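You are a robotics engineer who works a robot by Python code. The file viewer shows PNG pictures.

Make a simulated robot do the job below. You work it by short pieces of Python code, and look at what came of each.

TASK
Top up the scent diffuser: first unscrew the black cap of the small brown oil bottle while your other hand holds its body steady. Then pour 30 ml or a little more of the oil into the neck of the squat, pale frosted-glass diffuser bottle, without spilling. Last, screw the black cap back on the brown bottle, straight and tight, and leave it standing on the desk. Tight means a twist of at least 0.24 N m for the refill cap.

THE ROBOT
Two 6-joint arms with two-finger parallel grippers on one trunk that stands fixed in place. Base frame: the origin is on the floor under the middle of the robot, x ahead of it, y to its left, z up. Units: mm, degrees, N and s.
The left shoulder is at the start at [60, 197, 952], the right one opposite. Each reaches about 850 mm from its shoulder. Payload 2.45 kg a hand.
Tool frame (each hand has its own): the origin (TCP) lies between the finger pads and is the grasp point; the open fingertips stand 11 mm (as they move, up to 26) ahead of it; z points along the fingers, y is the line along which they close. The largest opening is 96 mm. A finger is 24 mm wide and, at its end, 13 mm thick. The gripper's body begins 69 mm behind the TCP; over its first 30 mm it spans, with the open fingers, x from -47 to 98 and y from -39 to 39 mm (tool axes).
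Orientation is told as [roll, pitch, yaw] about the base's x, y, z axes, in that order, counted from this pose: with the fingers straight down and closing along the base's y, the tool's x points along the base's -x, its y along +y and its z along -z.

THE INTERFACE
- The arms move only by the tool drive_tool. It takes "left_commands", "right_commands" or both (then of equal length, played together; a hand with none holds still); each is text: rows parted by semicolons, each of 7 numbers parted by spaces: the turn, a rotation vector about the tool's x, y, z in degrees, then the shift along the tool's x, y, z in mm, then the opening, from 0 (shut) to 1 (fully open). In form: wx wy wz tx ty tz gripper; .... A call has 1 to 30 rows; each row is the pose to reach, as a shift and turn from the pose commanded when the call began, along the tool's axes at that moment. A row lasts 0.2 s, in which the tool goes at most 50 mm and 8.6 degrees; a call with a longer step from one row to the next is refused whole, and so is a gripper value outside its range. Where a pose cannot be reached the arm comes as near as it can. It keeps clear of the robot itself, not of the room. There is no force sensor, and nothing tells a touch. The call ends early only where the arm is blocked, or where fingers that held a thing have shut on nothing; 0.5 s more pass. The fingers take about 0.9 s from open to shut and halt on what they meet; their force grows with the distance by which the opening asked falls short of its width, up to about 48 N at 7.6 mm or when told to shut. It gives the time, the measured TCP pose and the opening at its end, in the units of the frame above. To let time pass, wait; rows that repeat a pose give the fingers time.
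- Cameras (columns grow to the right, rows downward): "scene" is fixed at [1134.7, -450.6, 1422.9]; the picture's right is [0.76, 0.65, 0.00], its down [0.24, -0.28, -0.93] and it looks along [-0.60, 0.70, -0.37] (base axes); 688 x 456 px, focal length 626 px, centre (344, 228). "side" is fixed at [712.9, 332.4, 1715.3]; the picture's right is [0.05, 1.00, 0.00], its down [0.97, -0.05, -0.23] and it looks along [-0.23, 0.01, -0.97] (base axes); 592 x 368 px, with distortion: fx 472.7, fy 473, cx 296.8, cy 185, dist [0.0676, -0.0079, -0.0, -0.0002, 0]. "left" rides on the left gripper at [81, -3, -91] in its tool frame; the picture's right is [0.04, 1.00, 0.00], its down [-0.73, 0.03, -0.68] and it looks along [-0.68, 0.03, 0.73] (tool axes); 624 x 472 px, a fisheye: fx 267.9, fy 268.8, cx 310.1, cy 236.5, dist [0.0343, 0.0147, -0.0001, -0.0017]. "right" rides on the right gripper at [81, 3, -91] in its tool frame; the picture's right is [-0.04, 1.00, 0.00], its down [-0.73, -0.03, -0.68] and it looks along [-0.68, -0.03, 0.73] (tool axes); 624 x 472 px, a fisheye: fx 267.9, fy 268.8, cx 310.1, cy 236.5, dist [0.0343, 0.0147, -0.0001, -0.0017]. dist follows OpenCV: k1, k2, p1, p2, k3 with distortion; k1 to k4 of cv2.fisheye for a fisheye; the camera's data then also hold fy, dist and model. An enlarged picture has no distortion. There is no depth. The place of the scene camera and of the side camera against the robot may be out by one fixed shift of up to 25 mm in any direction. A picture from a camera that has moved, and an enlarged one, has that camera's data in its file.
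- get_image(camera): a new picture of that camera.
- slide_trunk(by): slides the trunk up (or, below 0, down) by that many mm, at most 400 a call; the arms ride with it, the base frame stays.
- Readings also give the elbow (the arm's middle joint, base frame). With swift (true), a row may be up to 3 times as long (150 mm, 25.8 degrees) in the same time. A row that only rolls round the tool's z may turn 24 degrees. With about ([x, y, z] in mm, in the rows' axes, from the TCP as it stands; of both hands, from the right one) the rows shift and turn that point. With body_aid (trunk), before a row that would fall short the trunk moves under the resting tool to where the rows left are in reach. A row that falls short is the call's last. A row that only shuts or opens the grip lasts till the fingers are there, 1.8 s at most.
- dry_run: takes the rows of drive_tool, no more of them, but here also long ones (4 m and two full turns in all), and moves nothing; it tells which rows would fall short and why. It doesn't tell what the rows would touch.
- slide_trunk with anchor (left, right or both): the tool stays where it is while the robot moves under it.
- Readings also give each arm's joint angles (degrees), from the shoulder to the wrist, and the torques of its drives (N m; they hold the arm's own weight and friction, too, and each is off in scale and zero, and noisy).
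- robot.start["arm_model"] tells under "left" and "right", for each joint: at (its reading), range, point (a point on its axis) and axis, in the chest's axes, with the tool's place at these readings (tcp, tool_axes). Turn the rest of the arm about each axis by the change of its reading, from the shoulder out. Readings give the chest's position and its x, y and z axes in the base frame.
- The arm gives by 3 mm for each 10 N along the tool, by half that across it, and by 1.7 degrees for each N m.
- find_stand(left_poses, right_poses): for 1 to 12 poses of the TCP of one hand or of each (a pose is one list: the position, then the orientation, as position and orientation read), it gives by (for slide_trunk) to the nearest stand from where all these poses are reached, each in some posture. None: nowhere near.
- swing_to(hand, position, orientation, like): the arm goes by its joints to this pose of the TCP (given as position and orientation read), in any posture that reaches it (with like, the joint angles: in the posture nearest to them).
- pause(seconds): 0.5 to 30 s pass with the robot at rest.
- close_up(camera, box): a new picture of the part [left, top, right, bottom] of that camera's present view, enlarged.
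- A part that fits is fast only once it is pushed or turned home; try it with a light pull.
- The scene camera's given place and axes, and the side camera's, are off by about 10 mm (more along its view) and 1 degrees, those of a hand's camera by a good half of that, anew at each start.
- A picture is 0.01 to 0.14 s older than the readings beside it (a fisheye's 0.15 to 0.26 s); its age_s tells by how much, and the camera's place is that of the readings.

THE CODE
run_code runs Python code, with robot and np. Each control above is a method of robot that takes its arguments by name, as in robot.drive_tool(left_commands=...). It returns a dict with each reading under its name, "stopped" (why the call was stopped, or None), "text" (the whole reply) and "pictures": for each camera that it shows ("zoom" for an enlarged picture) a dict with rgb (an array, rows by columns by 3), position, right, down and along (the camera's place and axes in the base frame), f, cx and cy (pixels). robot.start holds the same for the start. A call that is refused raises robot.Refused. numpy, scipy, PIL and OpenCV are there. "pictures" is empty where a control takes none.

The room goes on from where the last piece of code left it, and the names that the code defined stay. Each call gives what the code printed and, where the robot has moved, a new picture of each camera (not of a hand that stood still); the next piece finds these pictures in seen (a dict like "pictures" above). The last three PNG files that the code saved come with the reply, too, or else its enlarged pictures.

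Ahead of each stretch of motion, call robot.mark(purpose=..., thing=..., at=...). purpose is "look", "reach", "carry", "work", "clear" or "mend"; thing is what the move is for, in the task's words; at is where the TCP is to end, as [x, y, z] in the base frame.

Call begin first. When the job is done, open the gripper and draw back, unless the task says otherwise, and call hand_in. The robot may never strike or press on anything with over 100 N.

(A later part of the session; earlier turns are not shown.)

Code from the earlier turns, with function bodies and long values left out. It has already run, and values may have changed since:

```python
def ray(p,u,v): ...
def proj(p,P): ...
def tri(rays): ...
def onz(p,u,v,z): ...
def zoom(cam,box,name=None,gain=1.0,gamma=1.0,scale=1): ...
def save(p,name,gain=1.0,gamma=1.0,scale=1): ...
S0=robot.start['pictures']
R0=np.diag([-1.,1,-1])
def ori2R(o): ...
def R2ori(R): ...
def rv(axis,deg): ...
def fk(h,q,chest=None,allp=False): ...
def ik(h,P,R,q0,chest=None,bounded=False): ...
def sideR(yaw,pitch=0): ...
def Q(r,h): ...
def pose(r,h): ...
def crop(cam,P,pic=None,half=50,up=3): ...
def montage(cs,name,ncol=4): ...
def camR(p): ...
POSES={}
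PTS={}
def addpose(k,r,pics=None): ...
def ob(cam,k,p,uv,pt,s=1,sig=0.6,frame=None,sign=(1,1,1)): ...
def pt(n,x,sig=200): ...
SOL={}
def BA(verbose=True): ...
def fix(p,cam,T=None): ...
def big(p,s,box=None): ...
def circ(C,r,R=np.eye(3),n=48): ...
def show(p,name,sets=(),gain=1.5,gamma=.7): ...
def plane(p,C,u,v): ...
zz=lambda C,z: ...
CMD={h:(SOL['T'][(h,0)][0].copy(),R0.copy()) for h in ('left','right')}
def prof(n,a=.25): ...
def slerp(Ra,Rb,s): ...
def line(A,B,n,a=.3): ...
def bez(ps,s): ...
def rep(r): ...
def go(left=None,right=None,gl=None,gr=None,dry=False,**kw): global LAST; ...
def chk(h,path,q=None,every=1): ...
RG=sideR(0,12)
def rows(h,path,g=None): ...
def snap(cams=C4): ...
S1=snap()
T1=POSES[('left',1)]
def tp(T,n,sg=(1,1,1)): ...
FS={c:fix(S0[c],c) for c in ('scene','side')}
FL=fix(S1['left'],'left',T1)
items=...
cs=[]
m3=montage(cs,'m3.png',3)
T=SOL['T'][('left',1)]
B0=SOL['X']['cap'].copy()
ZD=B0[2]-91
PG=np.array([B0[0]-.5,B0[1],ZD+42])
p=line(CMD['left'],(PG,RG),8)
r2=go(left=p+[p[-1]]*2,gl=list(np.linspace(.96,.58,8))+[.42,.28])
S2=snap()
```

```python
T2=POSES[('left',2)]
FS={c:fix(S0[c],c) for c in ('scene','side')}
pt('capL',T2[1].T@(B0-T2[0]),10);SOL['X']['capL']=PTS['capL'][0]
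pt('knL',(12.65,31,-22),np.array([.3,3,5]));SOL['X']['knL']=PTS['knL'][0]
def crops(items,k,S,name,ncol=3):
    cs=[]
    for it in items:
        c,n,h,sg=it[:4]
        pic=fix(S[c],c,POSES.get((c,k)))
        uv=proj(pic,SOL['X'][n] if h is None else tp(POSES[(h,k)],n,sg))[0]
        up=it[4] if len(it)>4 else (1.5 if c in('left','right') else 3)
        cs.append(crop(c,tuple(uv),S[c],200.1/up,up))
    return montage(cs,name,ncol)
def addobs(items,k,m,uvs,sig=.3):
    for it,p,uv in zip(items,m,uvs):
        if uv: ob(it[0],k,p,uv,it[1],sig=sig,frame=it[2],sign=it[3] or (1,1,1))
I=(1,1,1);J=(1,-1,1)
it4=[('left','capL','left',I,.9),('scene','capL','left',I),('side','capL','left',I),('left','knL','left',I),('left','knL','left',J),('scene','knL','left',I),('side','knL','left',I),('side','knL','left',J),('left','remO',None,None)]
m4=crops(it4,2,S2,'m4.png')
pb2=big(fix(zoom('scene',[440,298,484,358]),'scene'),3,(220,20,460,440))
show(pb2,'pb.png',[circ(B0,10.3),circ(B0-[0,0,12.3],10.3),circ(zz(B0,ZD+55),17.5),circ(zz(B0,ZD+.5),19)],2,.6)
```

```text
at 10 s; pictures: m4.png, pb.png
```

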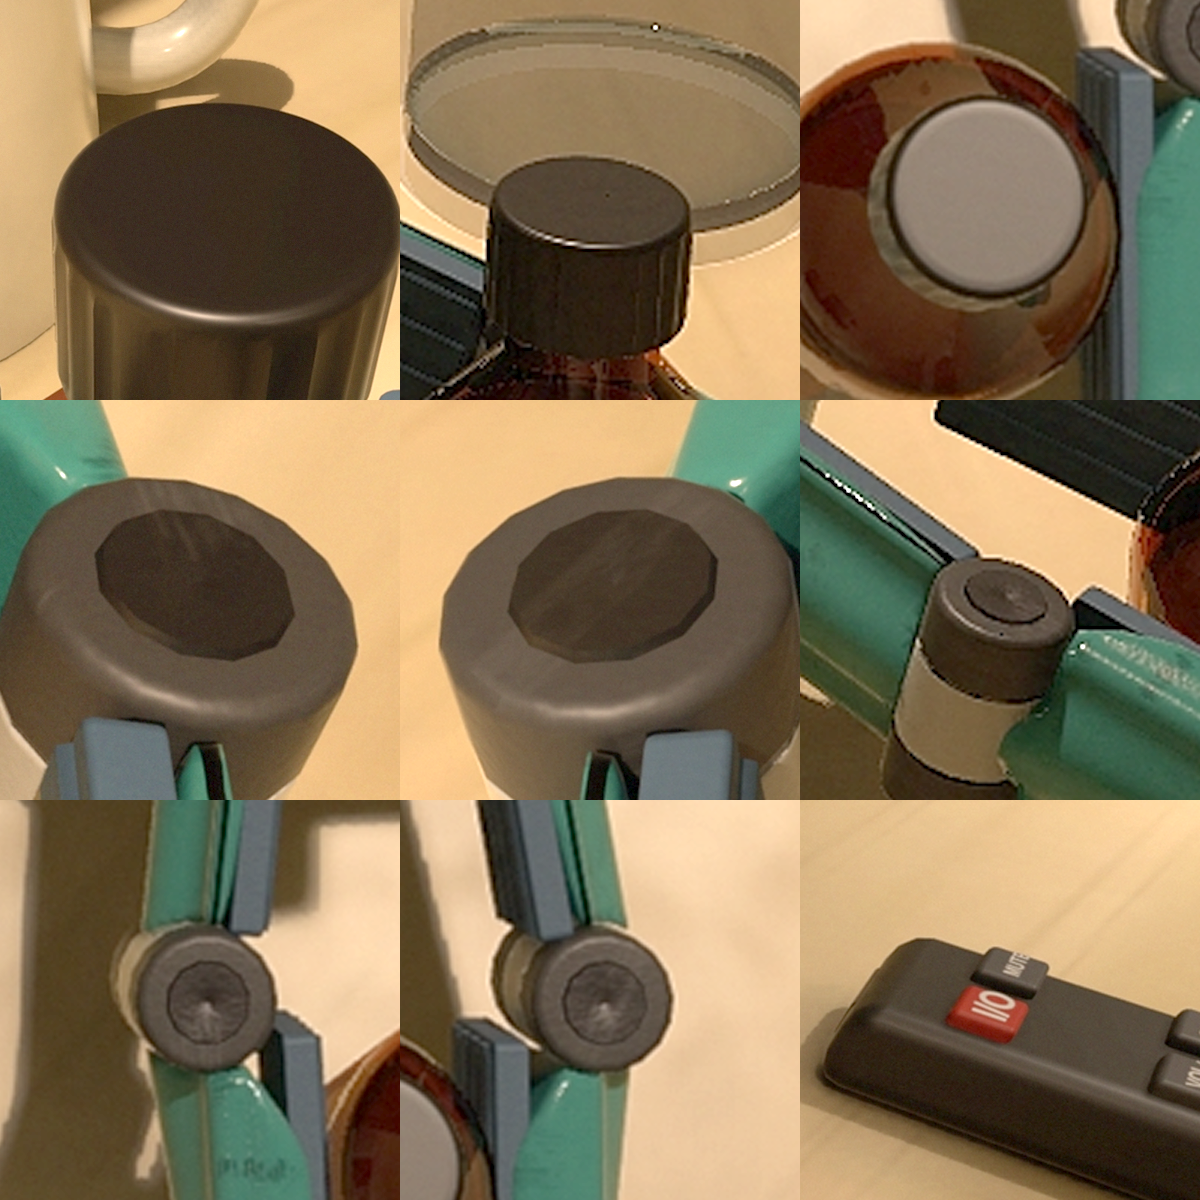

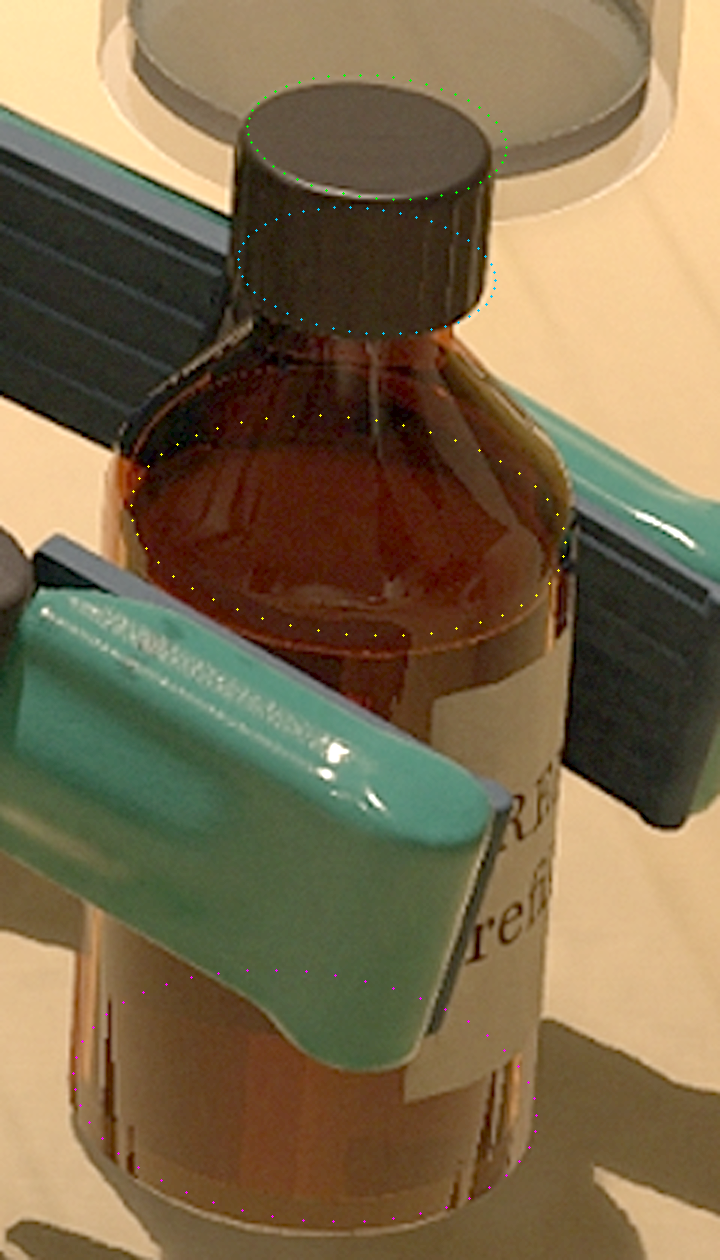

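```python
addobs(it4,2,m4,[(227,206),(590,202),(988,196),(196,581),(614,582),(1008,595),(208,1003),(604,1003),(1002,1002)])
BA()
T2=SOL['T'][('left',2)];CAPL=SOL['X']['capL'].copy();AXL=T2[1].T@np.array([0,0,1.]);print(CAPL,AXL,T2[1]@CAPL)
PS=np.array([500,150,840.]);RS=sideR(-45,12)
capS=PS+RS@CAPL;print(capS)
def downR(yaw): return rv([0,0,1],yaw)@R0
YAW0=-105
PRpre=capS+[0,0,24+18]
s=prof(20,.3)
pl=[(bez([PG,PG+[-5,0,70],PS+[20,90,15],PS],t),slerp(RG,RS,np.clip((t-.1)/.9,0,1))) for t in s]
pr=[(bez([CMD['right'][0],PRpre+[-10,-15,110],PRpre],t),downR(YAW0*t)) for t in s]
chk('left',pl,every=4);chk('right',pr,every=4)
print(max(np.linalg.norm(a[0]-b[0]) for a,b in zip(pl,pl[1:])))
go(left=pl,right=pr,gr=np.linspace(1,.45,20),dry=True)
```

```text
scene [  3.74   7.18 -12.73  -0.1    0.23  -0.58] [2.31 1.95 2.09 0.09 0.12 0.1 ]
side [  2.3    6.61 -19.45   0.32  -0.06   0.79] [1.75 1.6  1.46 0.1  0.12 0.1 ]
left [ 0.24 -1.96  8.27  0.23  0.29 -0.12] [0.37 0.23 0.69 0.08 0.11 0.11]
right [ 3.75  2.5  -2.09  0.29  0.18  0.41] [0.45 0.33 0.76 0.11 0.15 0.12]
('left', 0) [ 0.3  -0.24  0.02  0.11 -0.06 -0.12] [0.6  0.54 0.56 0.1  0.12 0.11]
('right', 0) [ 0.3   0.01  0.26  0.02 -0.03 -0.02] [0.73 0.71 0.68 0.1  0.11 0.11]
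('left', 1) [-0.31 -0.12 -0.43 -0.11  0.    0.02] [0.55 0.5  0.58 0.11 0.11 0.08]
('left', 2) [-0.31  0.31  0.22 -0.   -0.01  0.03] [0.58 0.52 0.58 0.11 0.11 0.09]
stickA [423.64 634.06 751.77] [0.83 0.84 1.02]
stickB [498.3  708.98 751.36] [0.88 0.9  0.99]
neck [565.39 631.71 810.24] [0.78 0.72 0.8 ]
cap [648.91 475.   842.9 ] [0.72 0.53 0.67]
remO [830.78 273.91 769.95] [0.99 0.69 0.81]
estop [207.76 -78.89 226.49] [2.65 3.54 7.15]
bR [ 280.73 -246.21  109.51] [2.32 3.01 6.14]
bL [281.01 250.63 113.99] [2.02 1.78 6.47]
scr [265.53 245.12 128.49] [2.01 1.68 5.71]
volp [811.07 244.3  770.13] [0.98 0.69 0.85]
volm [794.2  221.27 770.54] [1.04 0.71 1.13]
tip [11.74 48.03 10.02] [0.17 0.19 0.6 ]
padb [ 10.24  48.81 -32.65] [1.03 0.54 0.89]
step [ 20.77  15.08 -68.01] [2.26 0.58 0.95]
kn [ 12.61  60.94 -36.01] [0.33 0.2  0.65]
wrist [  -0.     0.  -221.6] [0.1 0.1 0.1]
capL [46.33 -0.02 -9.82] [0.37 0.25 0.74]
knL [ 12.74  30.86 -21.15] [0.26 0.18 0.7 ]
cost 34.45491979294292 [('right', 0, 'neck', 0.7), ('scene', 0, 'tip', 1.5), ('scene', 0, 'kn', 1.2), ('scene', 0, 'kn', 1.3), ('left', 1, 'remO', 0.5)]
[46.33 -0.02 -9.82] [ 0.98 -0.   -0.21] [ 0.22  0.   47.36]
[500.03 149.99 887.36]
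0 [648. 475. 795.] [ 39.  49.  94. 133.  50.   7.] 0.0 wrist [431. 475. 841.] elbow [ 273.  426. 1076.]
4 [639. 461. 820.] [ 38.  44.  98. 130.  49.   8.] 0.0 wrist [422. 470. 866.] elbow [ 262.  421. 1100.]
8 [594. 376. 846.] [ 37.  36. 112. 118.  54.   9.] 0.0 wrist [386. 437. 892.] elbow [ 241.  411. 1139.]
12 [537. 254. 850.] [ 31.  33. 128. 115.  59.   1.] 0.0 wrist [351. 365. 896.] elbow [ 241.  390. 1160.]
16 [504. 166. 842.] [ 24.  35. 134. 113.  60.  -5.] 0.0 wrist [344. 312. 888.] elbow [ 262.  370. 1158.]
19 [500. 150. 840.] [ 23.  36. 134. 112.  60.  -5.] 0.0 wrist [347. 303. 886.] elbow [ 268.  366. 1155.]
0 [ 436.   45. 1136.] [-44.  41.  42. -15. 110.  41.] 0.0 wrist [ 436.   45. 1357.] elbow [ 236. -115. 1227.]
4 [ 451.   69. 1108.] [-44.  45.  41. -15. 107.  57.] 0.0 wrist [ 451.   69. 1329.] elbow [ 248.  -98. 1213.]
8 [ 474.  108. 1051.] [-44.  52.  41. -15. 101.  88.] 0.0 wrist [ 474.  108. 1273.] elbow [ 267.  -71. 1185.]
12 [491. 135. 991.] [-43.  58.  43. -15.  93. 119.] 0.0 wrist [ 491.  135. 1213.] elbow [ 281.  -54. 1162.]
16 [499. 148. 941.] [-42.  61.  47. -15.  86. 144.] 0.0 wrist [ 499.  148. 1163.] elbow [ 289.  -48. 1148.]
19 [500. 150. 929.] [-42.  61.  48. -15.  84. 150.] 0.0 wrist [ 500.  150. 1151.] elbow [ 291.  -47. 1145.]
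34.25073813239687
right hand would fall short: row 2, 3, 4, 5, 6, 7, 8, 9, 10, 11, 12, 13, 14, 15, 16, 17, 18, 19, 20 (row 2: the arm would meet the robot's body; short by 4.0 mm and 1.0 degrees; no clear posture reaches the last pose from here; it does with the tool turned by [14.0, -4.0, 0.0] degrees about the base axes; with body_aid the robot looks for a place from which the rows are in reach)
at 10 s; pictures: scene, side
```

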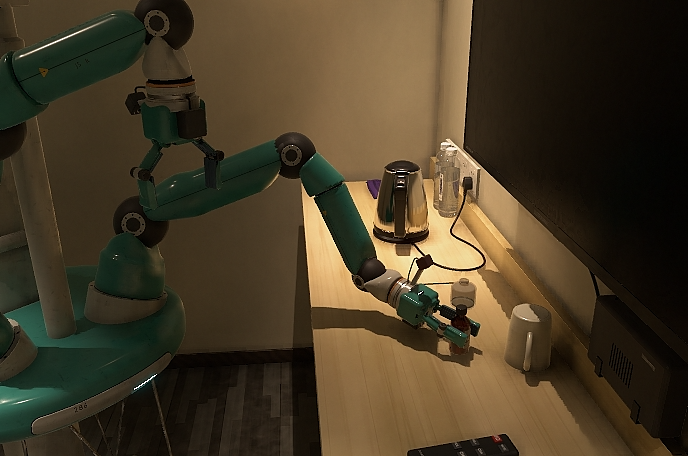

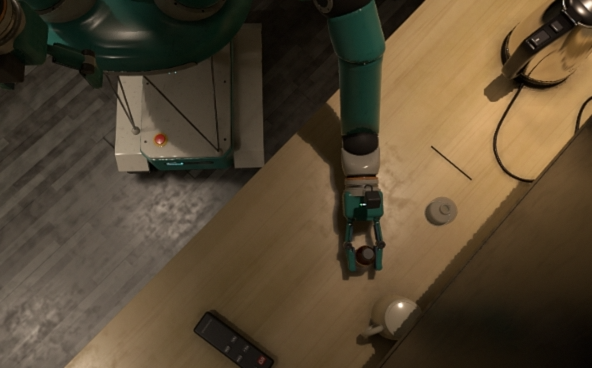

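```python
def plan(PS,yaw,n=22):
    PS=np.array(PS,float);RS=sideR(yaw,12);capS=PS+RS@CAPL;PRpre=capS+[0,0,42];s=prof(n,.3)
    pl=[(bez([PG,PG+[-5,0,70],PS+[20,90,15],PS],t),slerp(RG,RS,np.clip((t-.1)/.9,0,1))) for t in s]
    pr=[(bez([CMD['right'][0],PRpre+[0,-15,110],PRpre],t),downR(YAW0*t)) for t in s]
    return pl,pr
for P,yaw in (((530,120,840),-45),((530,90,840),-45),((540,60,840),-45),((500,40,840),-45),((500,0,840),-50),((570,100,830),-45)):
    pl,pr=plan(P,yaw);print(P,yaw)
    chk('left',pl[-1:]);chk('right',pr[-1:],[-40,60,50,-15,84,140])
    go(left=pl,right=pr,gr=np.linspace(1,.45,22),dry=True)
```

```text
(530, 120, 840) -45
0 [530. 120. 840.] [ 17.  39. 129. 118.  58.  -4.] 0.0 wrist [377. 273. 886.] elbow [ 289.  342. 1151.]
0 [530. 120. 929.] [-38.  62.  44. -16.  86. 146.] 0.0 wrist [ 530.  120. 1151.] elbow [ 306.  -60. 1135.]
right hand would fall short: row 3, 4, 5, 6, 7, 8, 9, 10, 11, 12, 13, 14, 15, 16, 17, 18, 19, 20, 21, 22 (row 3: the arm would meet the robot's body; short by 9.0 mm and 3.0 degrees; no clear posture reaches the last pose from here; it does with the tool turned by [14.0, -4.0, 0.0] degrees about the base axes; with body_aid the robot looks for a place from which the rows are in reach)
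(530, 90, 840) -45
0 [530.  90. 840.] [ 12.  41. 130. 125.  59.  -8.] 0.0 wrist [377. 243. 886.] elbow [ 300.  323. 1151.]
0 [530.  90. 929.] [-36.  57.  53. -16.  82. 145.] 0.0 wrist [ 530.   90. 1151.] elbow [ 303.  -86. 1156.]
right hand would fall short: row 7, 8, 9, 10 (row 7: the arm would meet the robot's body; short by 16.0 mm and 7.0 degrees; another posture of the arm reaches the last pose; with body_aid the robot looks for a place from which the rows are in reach)
(540, 60, 840) -45
0 [540.  60. 840.] [  7.  43. 129. 130.  59.  -9.] 0.0 wrist [387. 213. 886.] elbow [ 312.  300. 1150.]
0 [540.  60. 929.] [-33.  54.  57. -17.  81. 142.] 0.0 wrist [ 540.   60. 1151.] elbow [ 305. -105. 1163.]
every row is in reach
(500, 40, 840) -45
0 [500.  40. 840.] [  4.  43. 137. 136.  64. -16.] 0.0 wrist [347. 193. 886.] elbow [ 312.  289. 1155.]
0 [500.  40. 929.] [-33.  45.  74. -17.  73. 145.] 0.0 wrist [ 500.   40. 1151.] elbow [ 277. -135. 1201.]
every row is in reach
(500, 0, 840) -50
0 [500.   0. 840.] [ -1.  45. 134. 136.  63. -14.] 0.0 wrist [361. 166. 886.] elbow [ 321.  264. 1153.]
0 [500.  -0. 929.] [-30.  40.  80. -18.  71. 143.] 0.0 wrist [ 500.   -0. 1151.] elbow [ 271. -163. 1212.]
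every row is in reach
(570, 100, 830) -45
0 [570. 100. 830.] [ 12.  44. 121. 121.  56.  -2.] 0.0 wrist [417. 253. 876.] elbow [ 313.  323. 1135.]
0 [570. 100. 919.] [-34.  71.  26. -17.  94. 139.] 0.0 wrist [ 570.  100. 1141.] elbow [ 332.  -51. 1086.]
right hand would fall short: row 3, 4, 5, 6, 7, 8, 9, 10, 11, 12, 13, 14, 15, 16, 17, 18, 19, 20, 21, 22 (row 3: the arm would meet the robot's body; short by 7.0 mm and 2.0 degrees; the last pose is in reach with the trunk moved by 100.0 mm; with body_aid the robot looks for a place from which the rows are in reach)
at 10 s; pictures: scene, side
```

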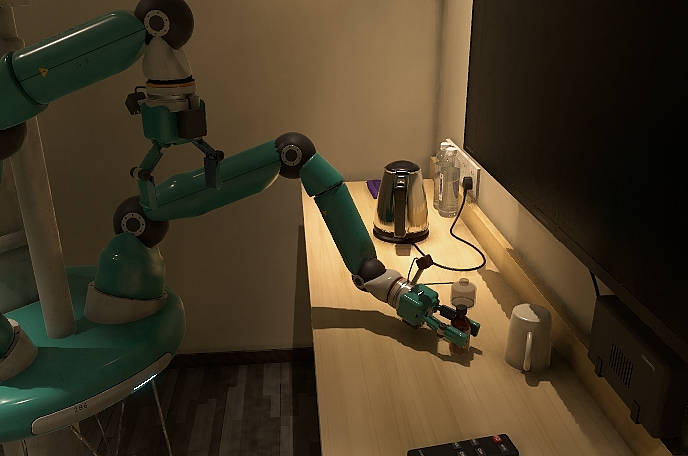

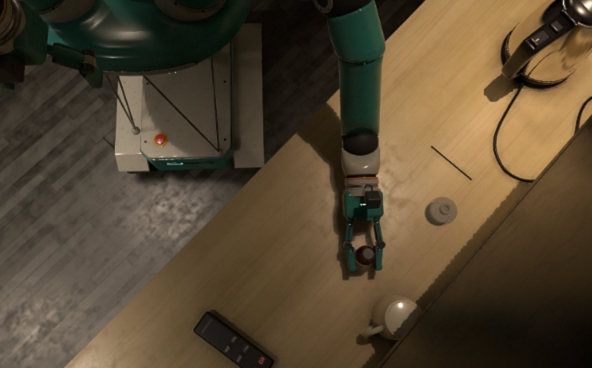

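```python
YAW0=-112
PS=np.array([540,50,840.]);RS=sideR(-45,12)
pl,pr=plan(PS,-45)
a=dict(left_commands=rows('left',pl),right_commands=rows('right',pr,np.linspace(1,.45,22)))
t=robot.dry_run(**a)['text'];print(t)
assert t.startswith('every row')
robot.mark(purpose='carry',thing='brown oil bottle',at=[float(x) for x in PS])
r3=go(left=pl,right=pr,gr=np.linspace(1,.45,22))
S3=snap();addpose(3,r3,S3)
zoom('scene',[150,250,330,430],'a.png',2,.6,2);
```

```text
every row is in reach
t 16.0 stopped None chest [-0.7, 0.2, 951.8]
left [539.7  49.1 841.3] err [-0.3 -0.9  1.3] [-0.1   0.1   0.12] w 36.3 q [  4.7  43.  129.7 132.8  59.3  -9.5] tq [ -5.54 -14.36  -4.04  -0.38   1.41  -0.05]
right [540.7  49.4 930.9] err [ 0.67 -0.59  1.54] [ 0.15 -0.17 -0.1 ] w 42.2 q [-32.1  52.4  59.  -17.2  79.8 148.9] tq [ -6.61 -15.78  -5.29  -0.04   0.     0.1 ]
3 left reading [539.7  49.1 841.3] from cam [539.39  49.9  842.75] [ 0.14 -0.02  0.12]
3 right reading [540.7  49.4 930.9] from cam [540.78  49.85 929.76] [-0.   -0.1  -0.07]
at 16 s; pictures: scene, right, left, side, a.png
```

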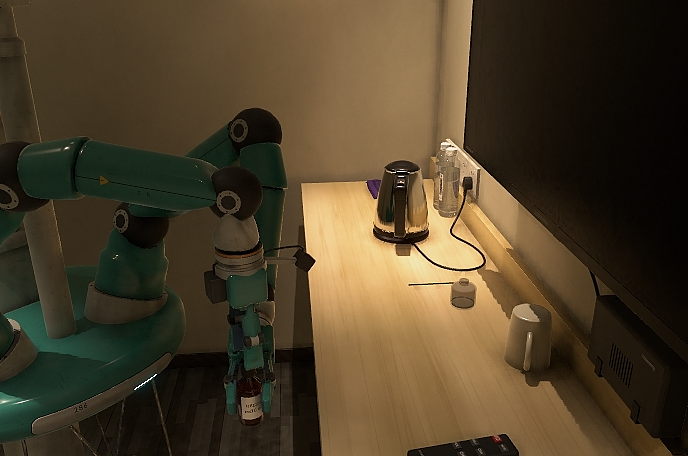

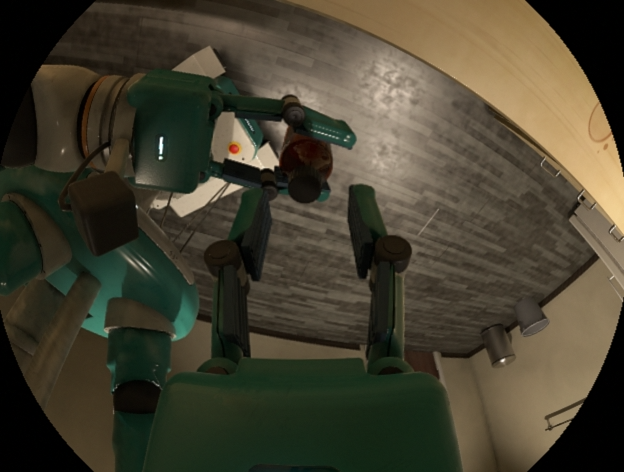

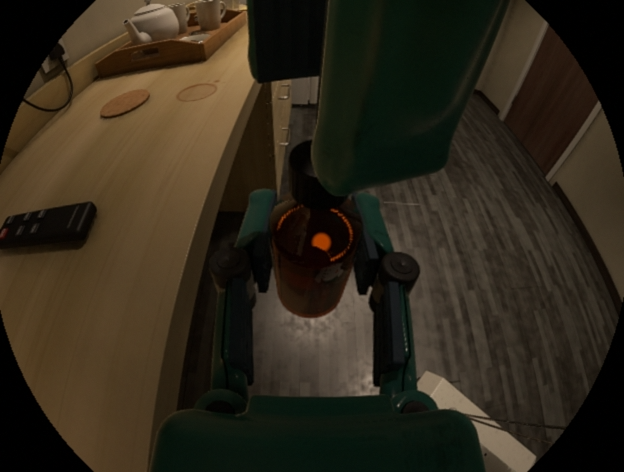

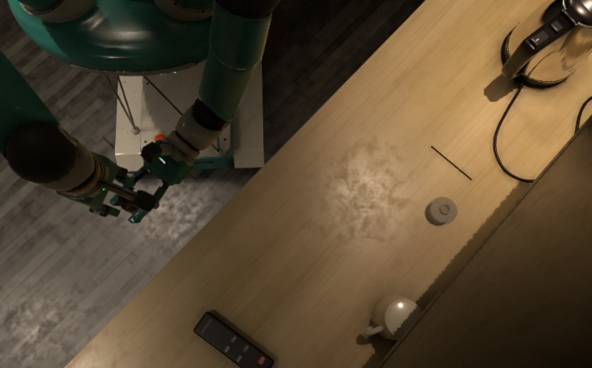

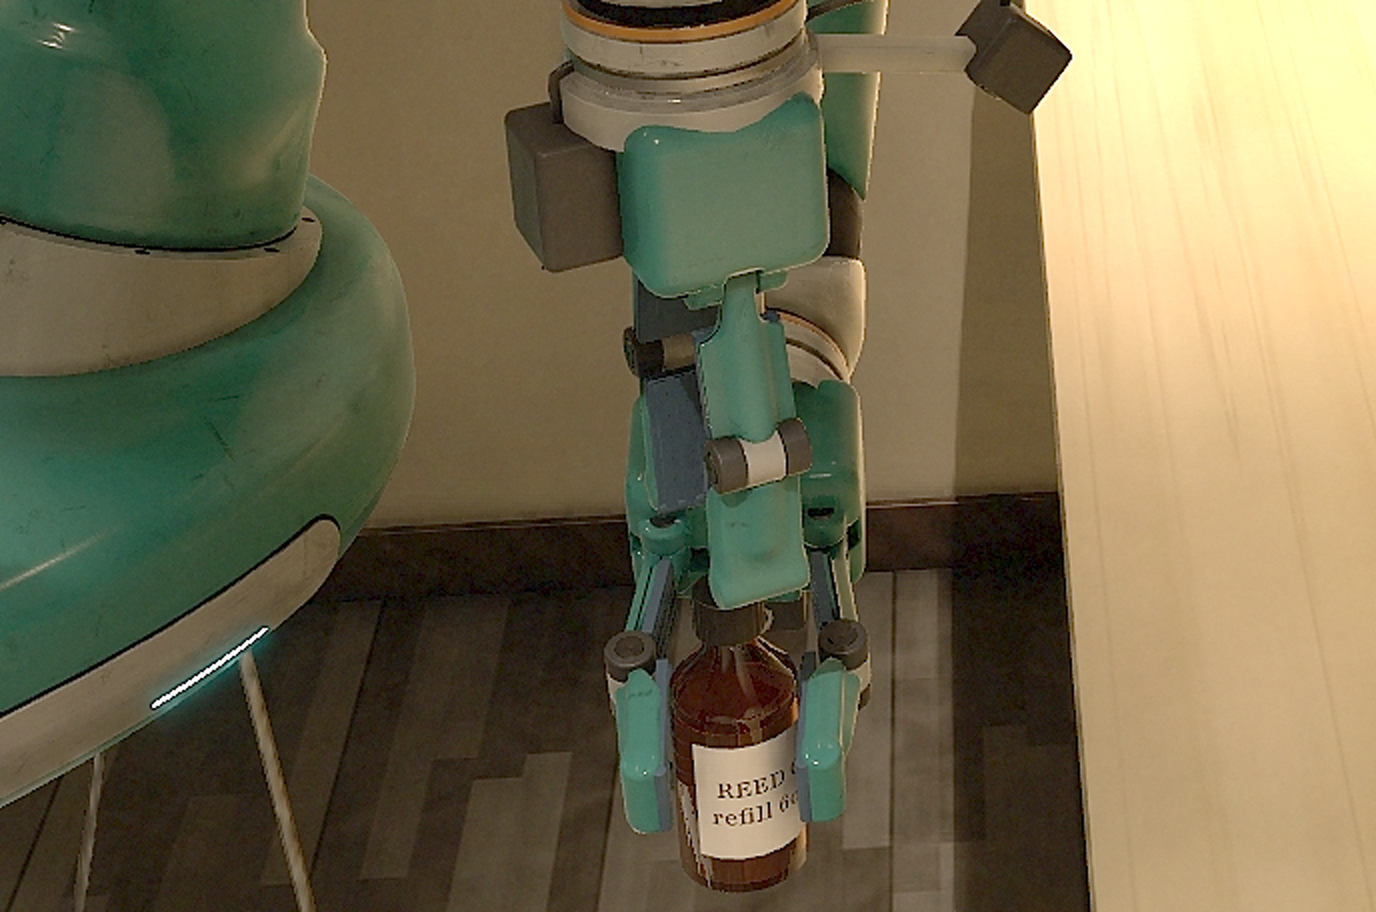

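```python
pt('knR',(12.7,34.0,-21.7),np.array([.3,.5,.8]));SOL['X']['knR']=PTS['knR'][0]
it5=[('right','capL','left',I,1.3),('right','knL','left',J),('right','knL','left',I),('right','knR','right',I),('right','knR','right',J),('scene','knL','left',I),('scene','knL','left',J),('scene','knR','right',(-1,1,1)),('scene','knR','right',(-1,-1,1))]
m5=crops(it5,3,S3,'m5.png')
it6=[('side','capL','left',I),('side','knL','left',J),('side','knR','right',I),('side','knR','right',J),('right','estop',None,None),('side','knL','left',I)]
m6=crops(it6,3,S3,'m6.png')
```

```text
at 16 s; pictures: m5.png, m6.png
```

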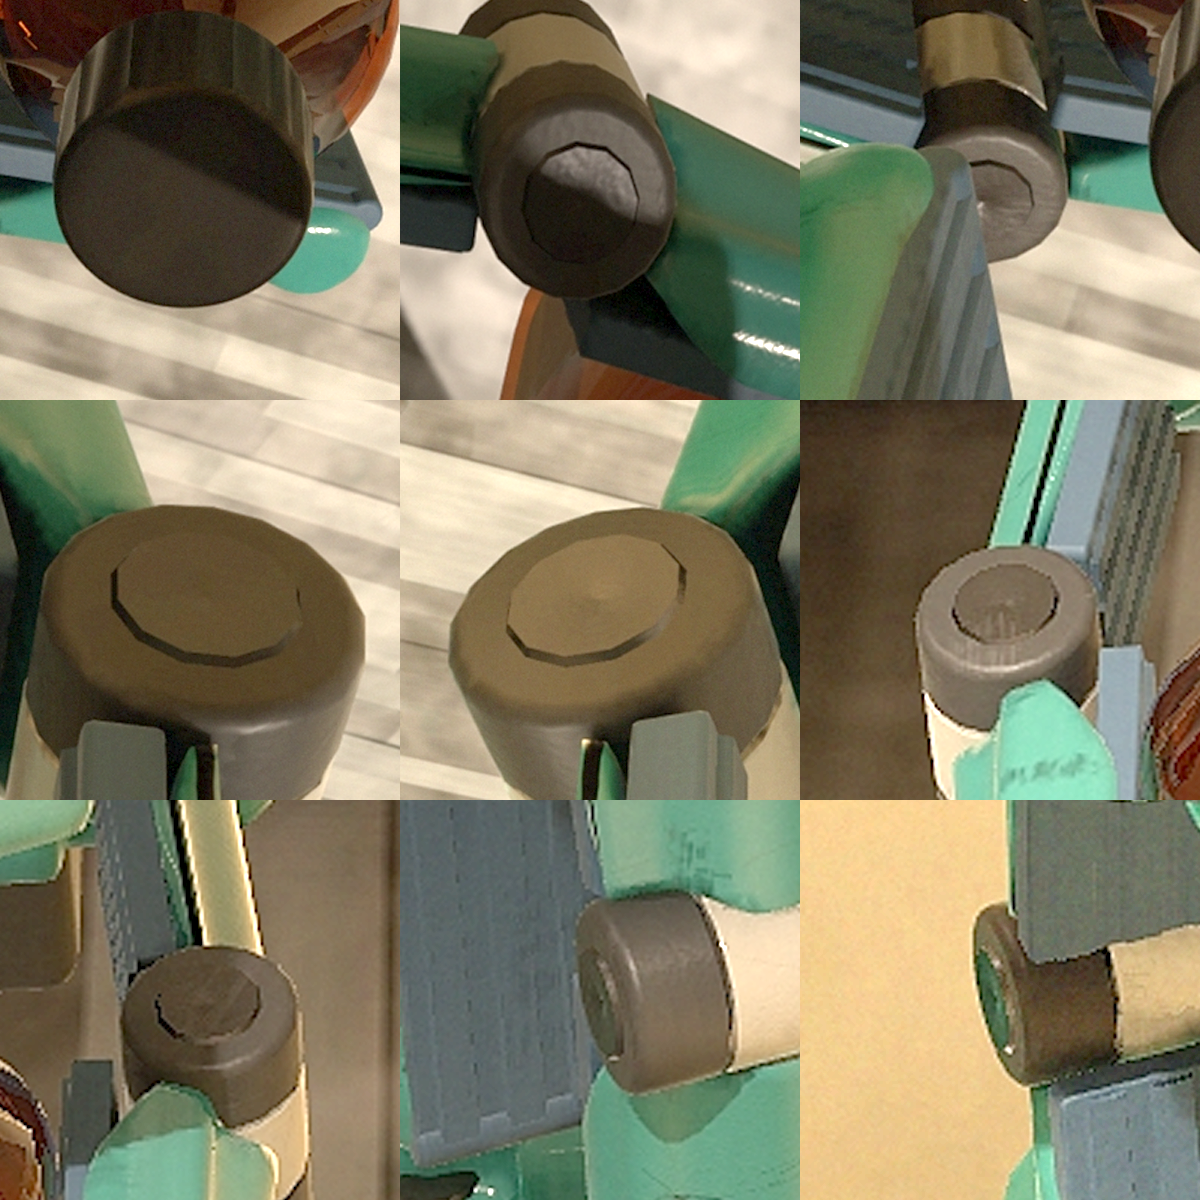

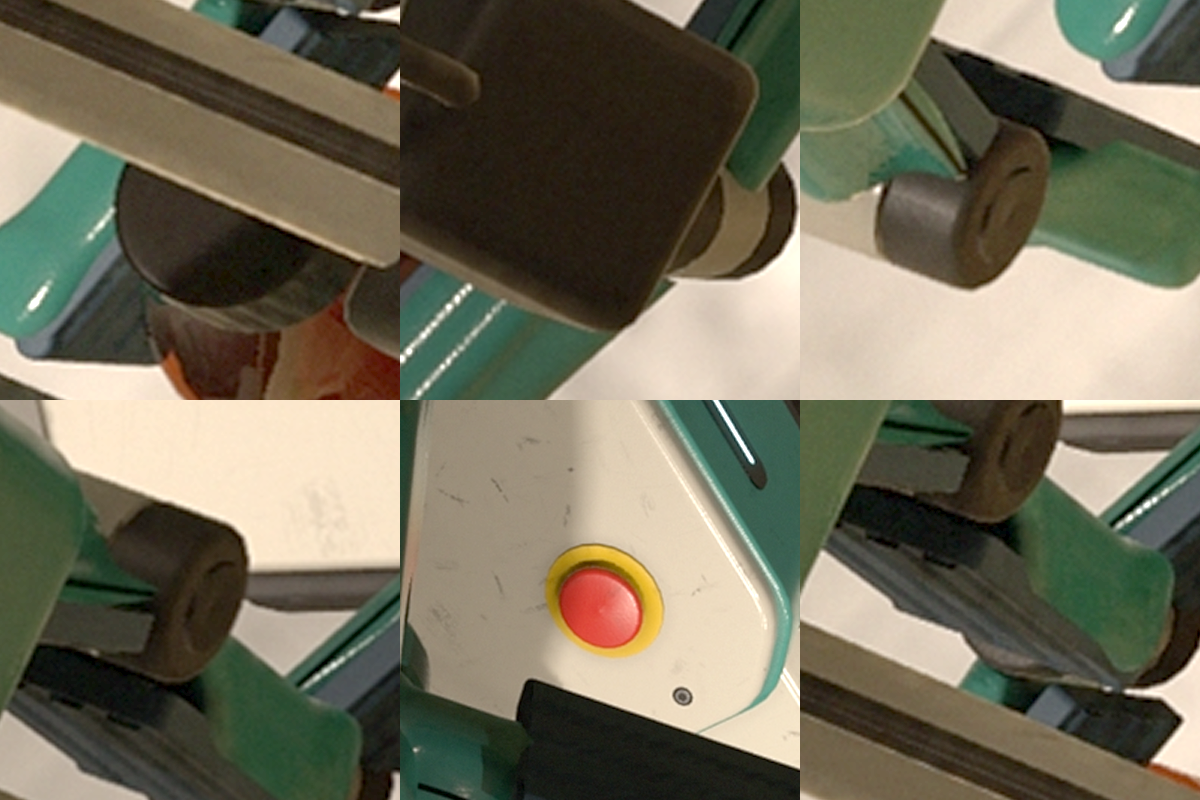

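```python
addobs(it5,3,m5,[(184,197),(581,205),(984,206),(207,595),(595,595),(1005,601),(208,1003),(600,1003),(992,1000)])
addobs(it6,3,m6,[(217,213),None,(1010,212),(213,606),None,None],.4)
ob('right',3,m6[4],(601,608),'estop',sig=1.5)
BA()
TL=SOL['T'][('left',3)];TR=SOL['T'][('right',3)];CAPL=SOL['X']['capL'].copy()
capW=TL[0]+TL[1]@CAPL
print('cap - right tcp',capW-TR[0],'in right tool',TR[1].T@(capW-TR[0]),'axis',TL[1]@AXL,TR[1][:,2])
```

```text
scene [  3.94   7.19 -13.94  -0.09   0.34  -0.6 ] [1.86 1.47 1.73 0.07 0.1  0.08]
side [  3.     6.51 -18.75   0.31   0.01   0.76] [1.46 1.4  1.17 0.09 0.1  0.08]
left [ 0.35 -1.99  7.85  0.21  0.3  -0.1 ] [0.34 0.23 0.54 0.08 0.1  0.1 ]
right [ 3.94  2.64 -2.76  0.28  0.29  0.45] [0.37 0.27 0.55 0.09 0.11 0.11]
('left', 0) [ 0.07 -0.23  0.1   0.08 -0.04 -0.15] [0.54 0.52 0.54 0.09 0.11 0.11]
('right', 0) [ 0.49 -0.17  0.35 -0.01 -0.06 -0.01] [0.67 0.59 0.58 0.09 0.11 0.1 ]
('left', 1) [-0.38 -0.28 -0.39 -0.11  0.02  0.01] [0.51 0.47 0.54 0.1  0.1  0.08]
('left', 2) [-0.36  0.06  0.28  0.02 -0.01  0.01] [0.52 0.48 0.52 0.11 0.11 0.09]
('left', 3) [-0.26  0.48 -0.22 -0.03  0.04 -0.01] [0.51 0.53 0.53 0.12 0.12 0.11]
('right', 3) [ 0.44  0.11 -0.03  0.02 -0.07 -0.01] [0.53 0.49 0.53 0.11 0.11 0.11]
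stickA [423.23 633.97 752.29] [0.72 0.8  0.94]
stickB [497.93 708.84 751.78] [0.77 0.87 0.93]
neck [565.07 631.58 810.52] [0.68 0.7  0.74]
cap [648.61 474.78 843.08] [0.61 0.51 0.6 ]
remO [830.37 273.45 770.05] [0.75 0.57 0.68]
estop [205.88 -80.67 223.31] [2.31 2.64 6.1 ]
bR [ 279.05 -246.65  109.82] [1.87 2.79 5.93]
bL [279.73 250.55 114.29] [1.68 1.59 6.35]
scr [264.23 244.96 129.23] [1.68 1.45 5.56]
volp [810.59 243.89 770.22] [0.73 0.56 0.71]
volm [793.72 220.87 770.62] [0.79 0.58 1.03]
tip [11.75 48.15  9.84] [0.17 0.18 0.47]
padb [ 10.19  48.89 -32.99] [1.05 0.55 0.8 ]
step [ 20.17  15.27 -68.23] [2.16 0.56 0.85]
kn [ 12.77  60.98 -36.37] [0.31 0.18 0.51]
wrist [  -0.     0.  -221.6] [0.1 0.1 0.1]
capL [ 46.27  -0.15 -10.05] [0.34 0.21 0.58]
knL [ 12.81  30.91 -21.51] [0.26 0.13 0.55]
knR [ 13.24  34.28 -22.22] [0.24 0.19 0.5 ]
cost 45.10261452528155 [('right', 0, 'neck', 0.6), ('left', 0, 'kn', 0.6), ('scene', 0, 'tip', 1.5), ('scene', 0, 'kn', 1.1), ('scene', 0, 'kn', 1.2), ('left', 1, 'remO', 0.5), ('scene', 1, 'tip', 1.1), ('right', 3, 'knL', 0.5), ('side', 3, 'capL', 1.0)]
cap - right tcp [ -1.85   0.49 -41.14] in right tool [-0.44 -2.08 41.13] axis [-0.  0.  1.] [ 0.01  0.   -1.  ]
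at 16 s; pictures: none, as the robot has not moved
```

```python
PC=CMD['right'][0]+np.array([-1.8,.5,-28.0])
p=line(CMD['right'],(PC,downR(YAW0)),5)
tw=[(PC+[0,0,3*s],downR(YAW0+316*s)) for s in prof(18,.2)]
t=robot.dry_run(right_commands=rows('right',p+tw,[.4]*5+[.2]*18))['text'];print(t)
assert t.startswith('every row')
robot.mark(purpose='reach',thing='black cap',at=[float(x) for x in PC])
r4=go(right=p+[p[-1]],gr=[.45,.43,.4,.37,.34,.0])
S4=snap();addpose(4,r4,S4)
zoom('scene',[225,345,280,410],'a.png',2,.6,2);zoom('left',[250,110,390,270],'b.png',3,.55);zoom('right',[250,150,370,270],'c.png',3,.55);
```

```text
every row is in reach
t 18.0 stopped None chest [-0.6, 0.2, 951.7]
left [540.   49.  841.2] err [ 0.  -1.   1.2] [-0.13  0.13  0.32] w 36.3 q [  4.6  43.  129.6 132.8  59.2  -9.5] tq [ -5.56 -14.18  -3.6   -0.45   1.4   -0.05]
right [540.7  50.1 903.9] err [ 2.47 -0.39  2.54] [0.13 0.06 0.  ] w 20.8 q [-31.3  53.   63.2 -17.5  75.2 149.7] tq [ -5.73 -15.89  -5.42  -0.37  -0.2    0.05]
4 left reading [540.   49.  841.2] from cam [539.81  49.66 842.68] [ 0.18  0.01 -0.06]
4 right reading [540.7  50.1 903.9] from cam [540.02  50.39 902.48] [-0.02 -0.01 -0.14]
at 18 s; pictures: scene, right, side, a.png, b.png, c.png
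```

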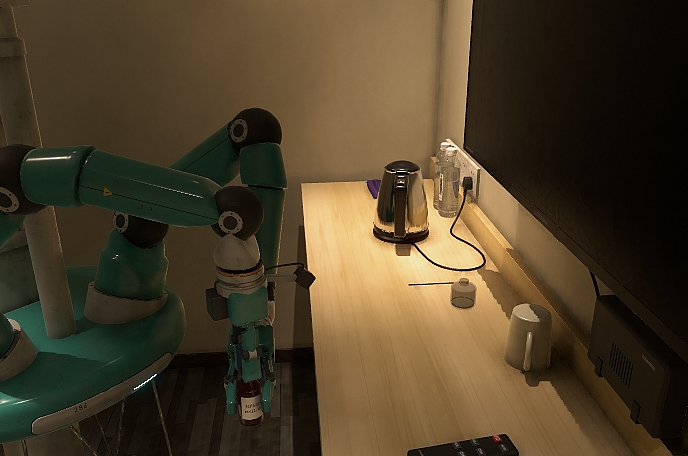

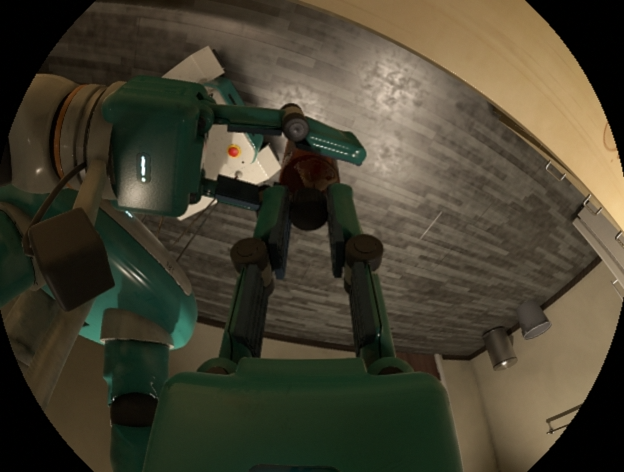

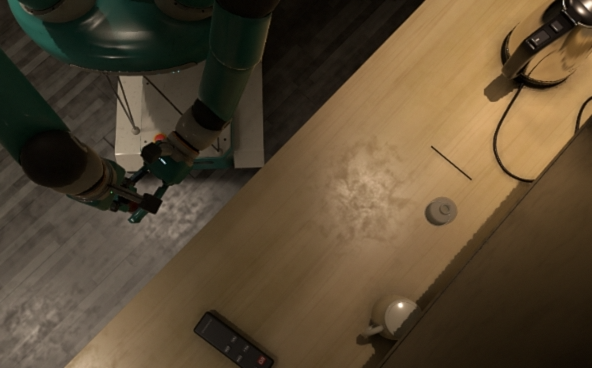

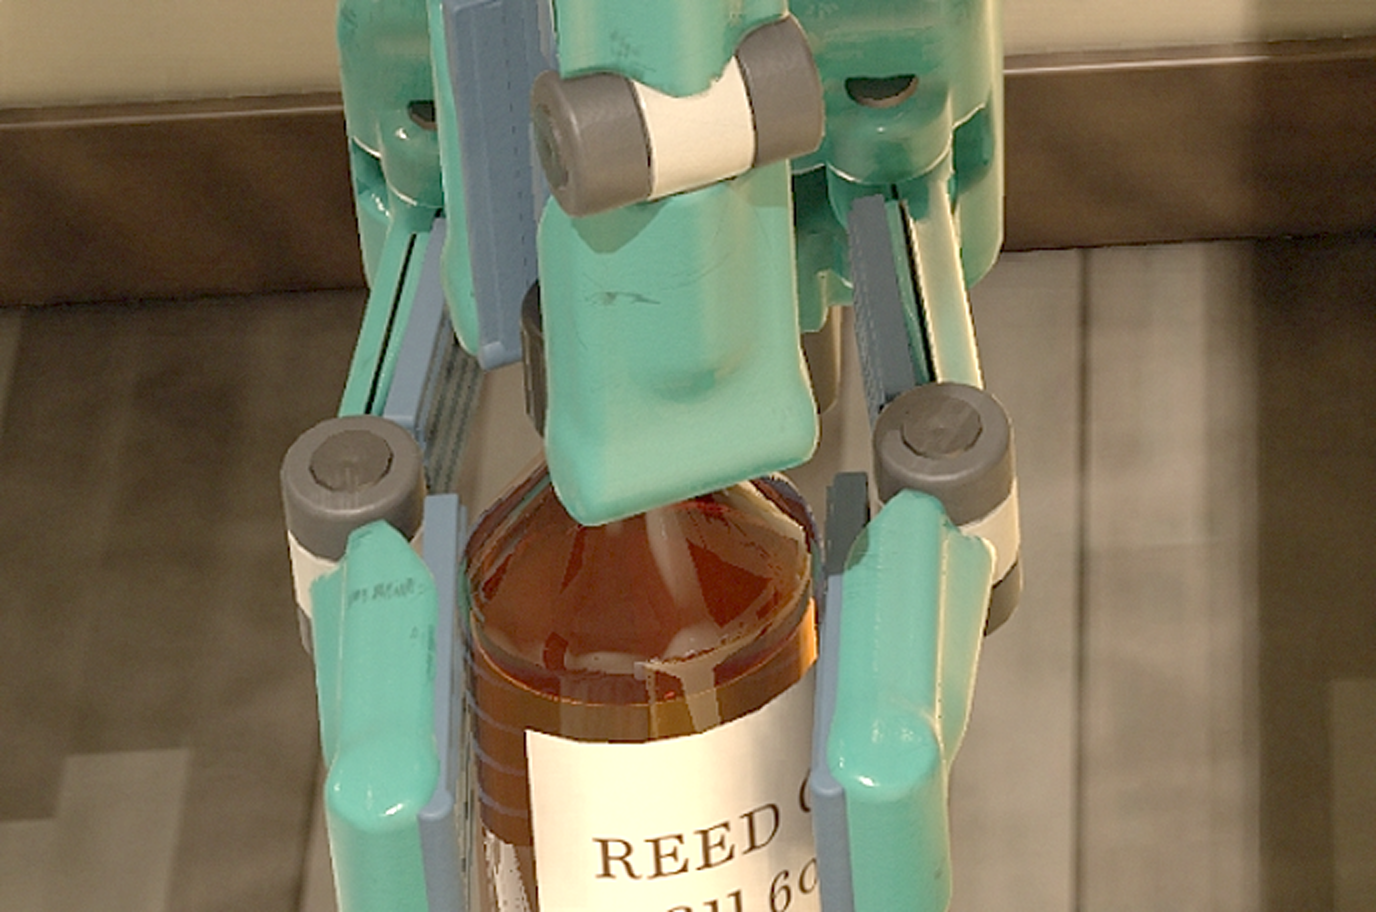

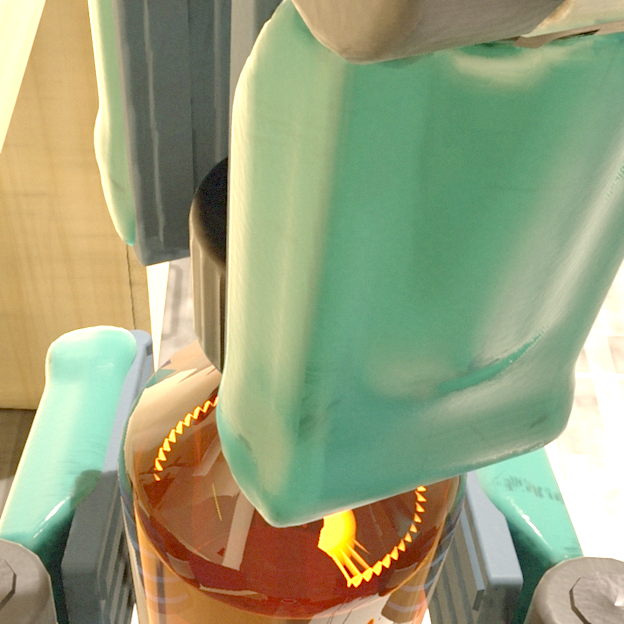

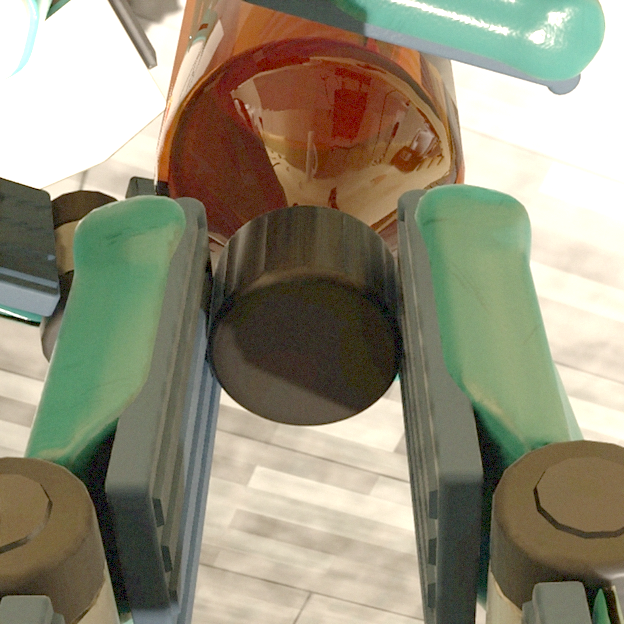

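```python
zr=fix(zoom('right',[250,150,370,270]),'right')
print('cap in right tool',onz(zr,306,351,13.6))
tw=[(PC+np.array([.6,0,0])*min(1,4*s)+[0,0,2.6*s],downR(YAW0+316*s)) for s in prof(19,.25)]
robot.mark(purpose='work',thing='black cap',at=[float(x) for x in tw[-1][0]])
r5=go(right=tw)
S5=snap();addpose(5,r5,S5)
zoom('scene',[225,345,280,410],'a.png',2,.6,2);zoom('left',[250,110,390,270],'b.png',3,.55);zoom('right',[250,150,370,270],'c.png',3,.55);
```

```text
cap in right tool [ 0.77  0.33 13.6 ]
t 22.3 stopped None chest [-0.7, 0.2, 951.8]
left [539.8  48.7 841. ] err [-0.2 -1.3  1. ] [0.01 0.27 0.32] w 36.3 q [  4.6  43.  129.7 132.9  59.2  -9.5] tq [ -5.56 -15.54  -4.16  -0.13   1.57  -0.05]
right [539.   49.4 905.9] err [ 0.17 -1.09  1.94] [0.09 0.04 0.2 ] w 20.8 q [ -31.4   52.9   62.9  -17.5   75.6 -166.8] tq [ -4.81 -15.59  -4.61  -0.41   0.11   0.  ]
5 left reading [539.8  48.7 841. ] from cam [540.68  50.61 841.24] [-0.01 -0.03 -0.01]
5 right reading [539.   49.4 905.9] from cam [540.14  50.64 904.94] [-0.07  0.    0.02]
at 22 s; pictures: scene, right, side, a.png, b.png, c.png
```

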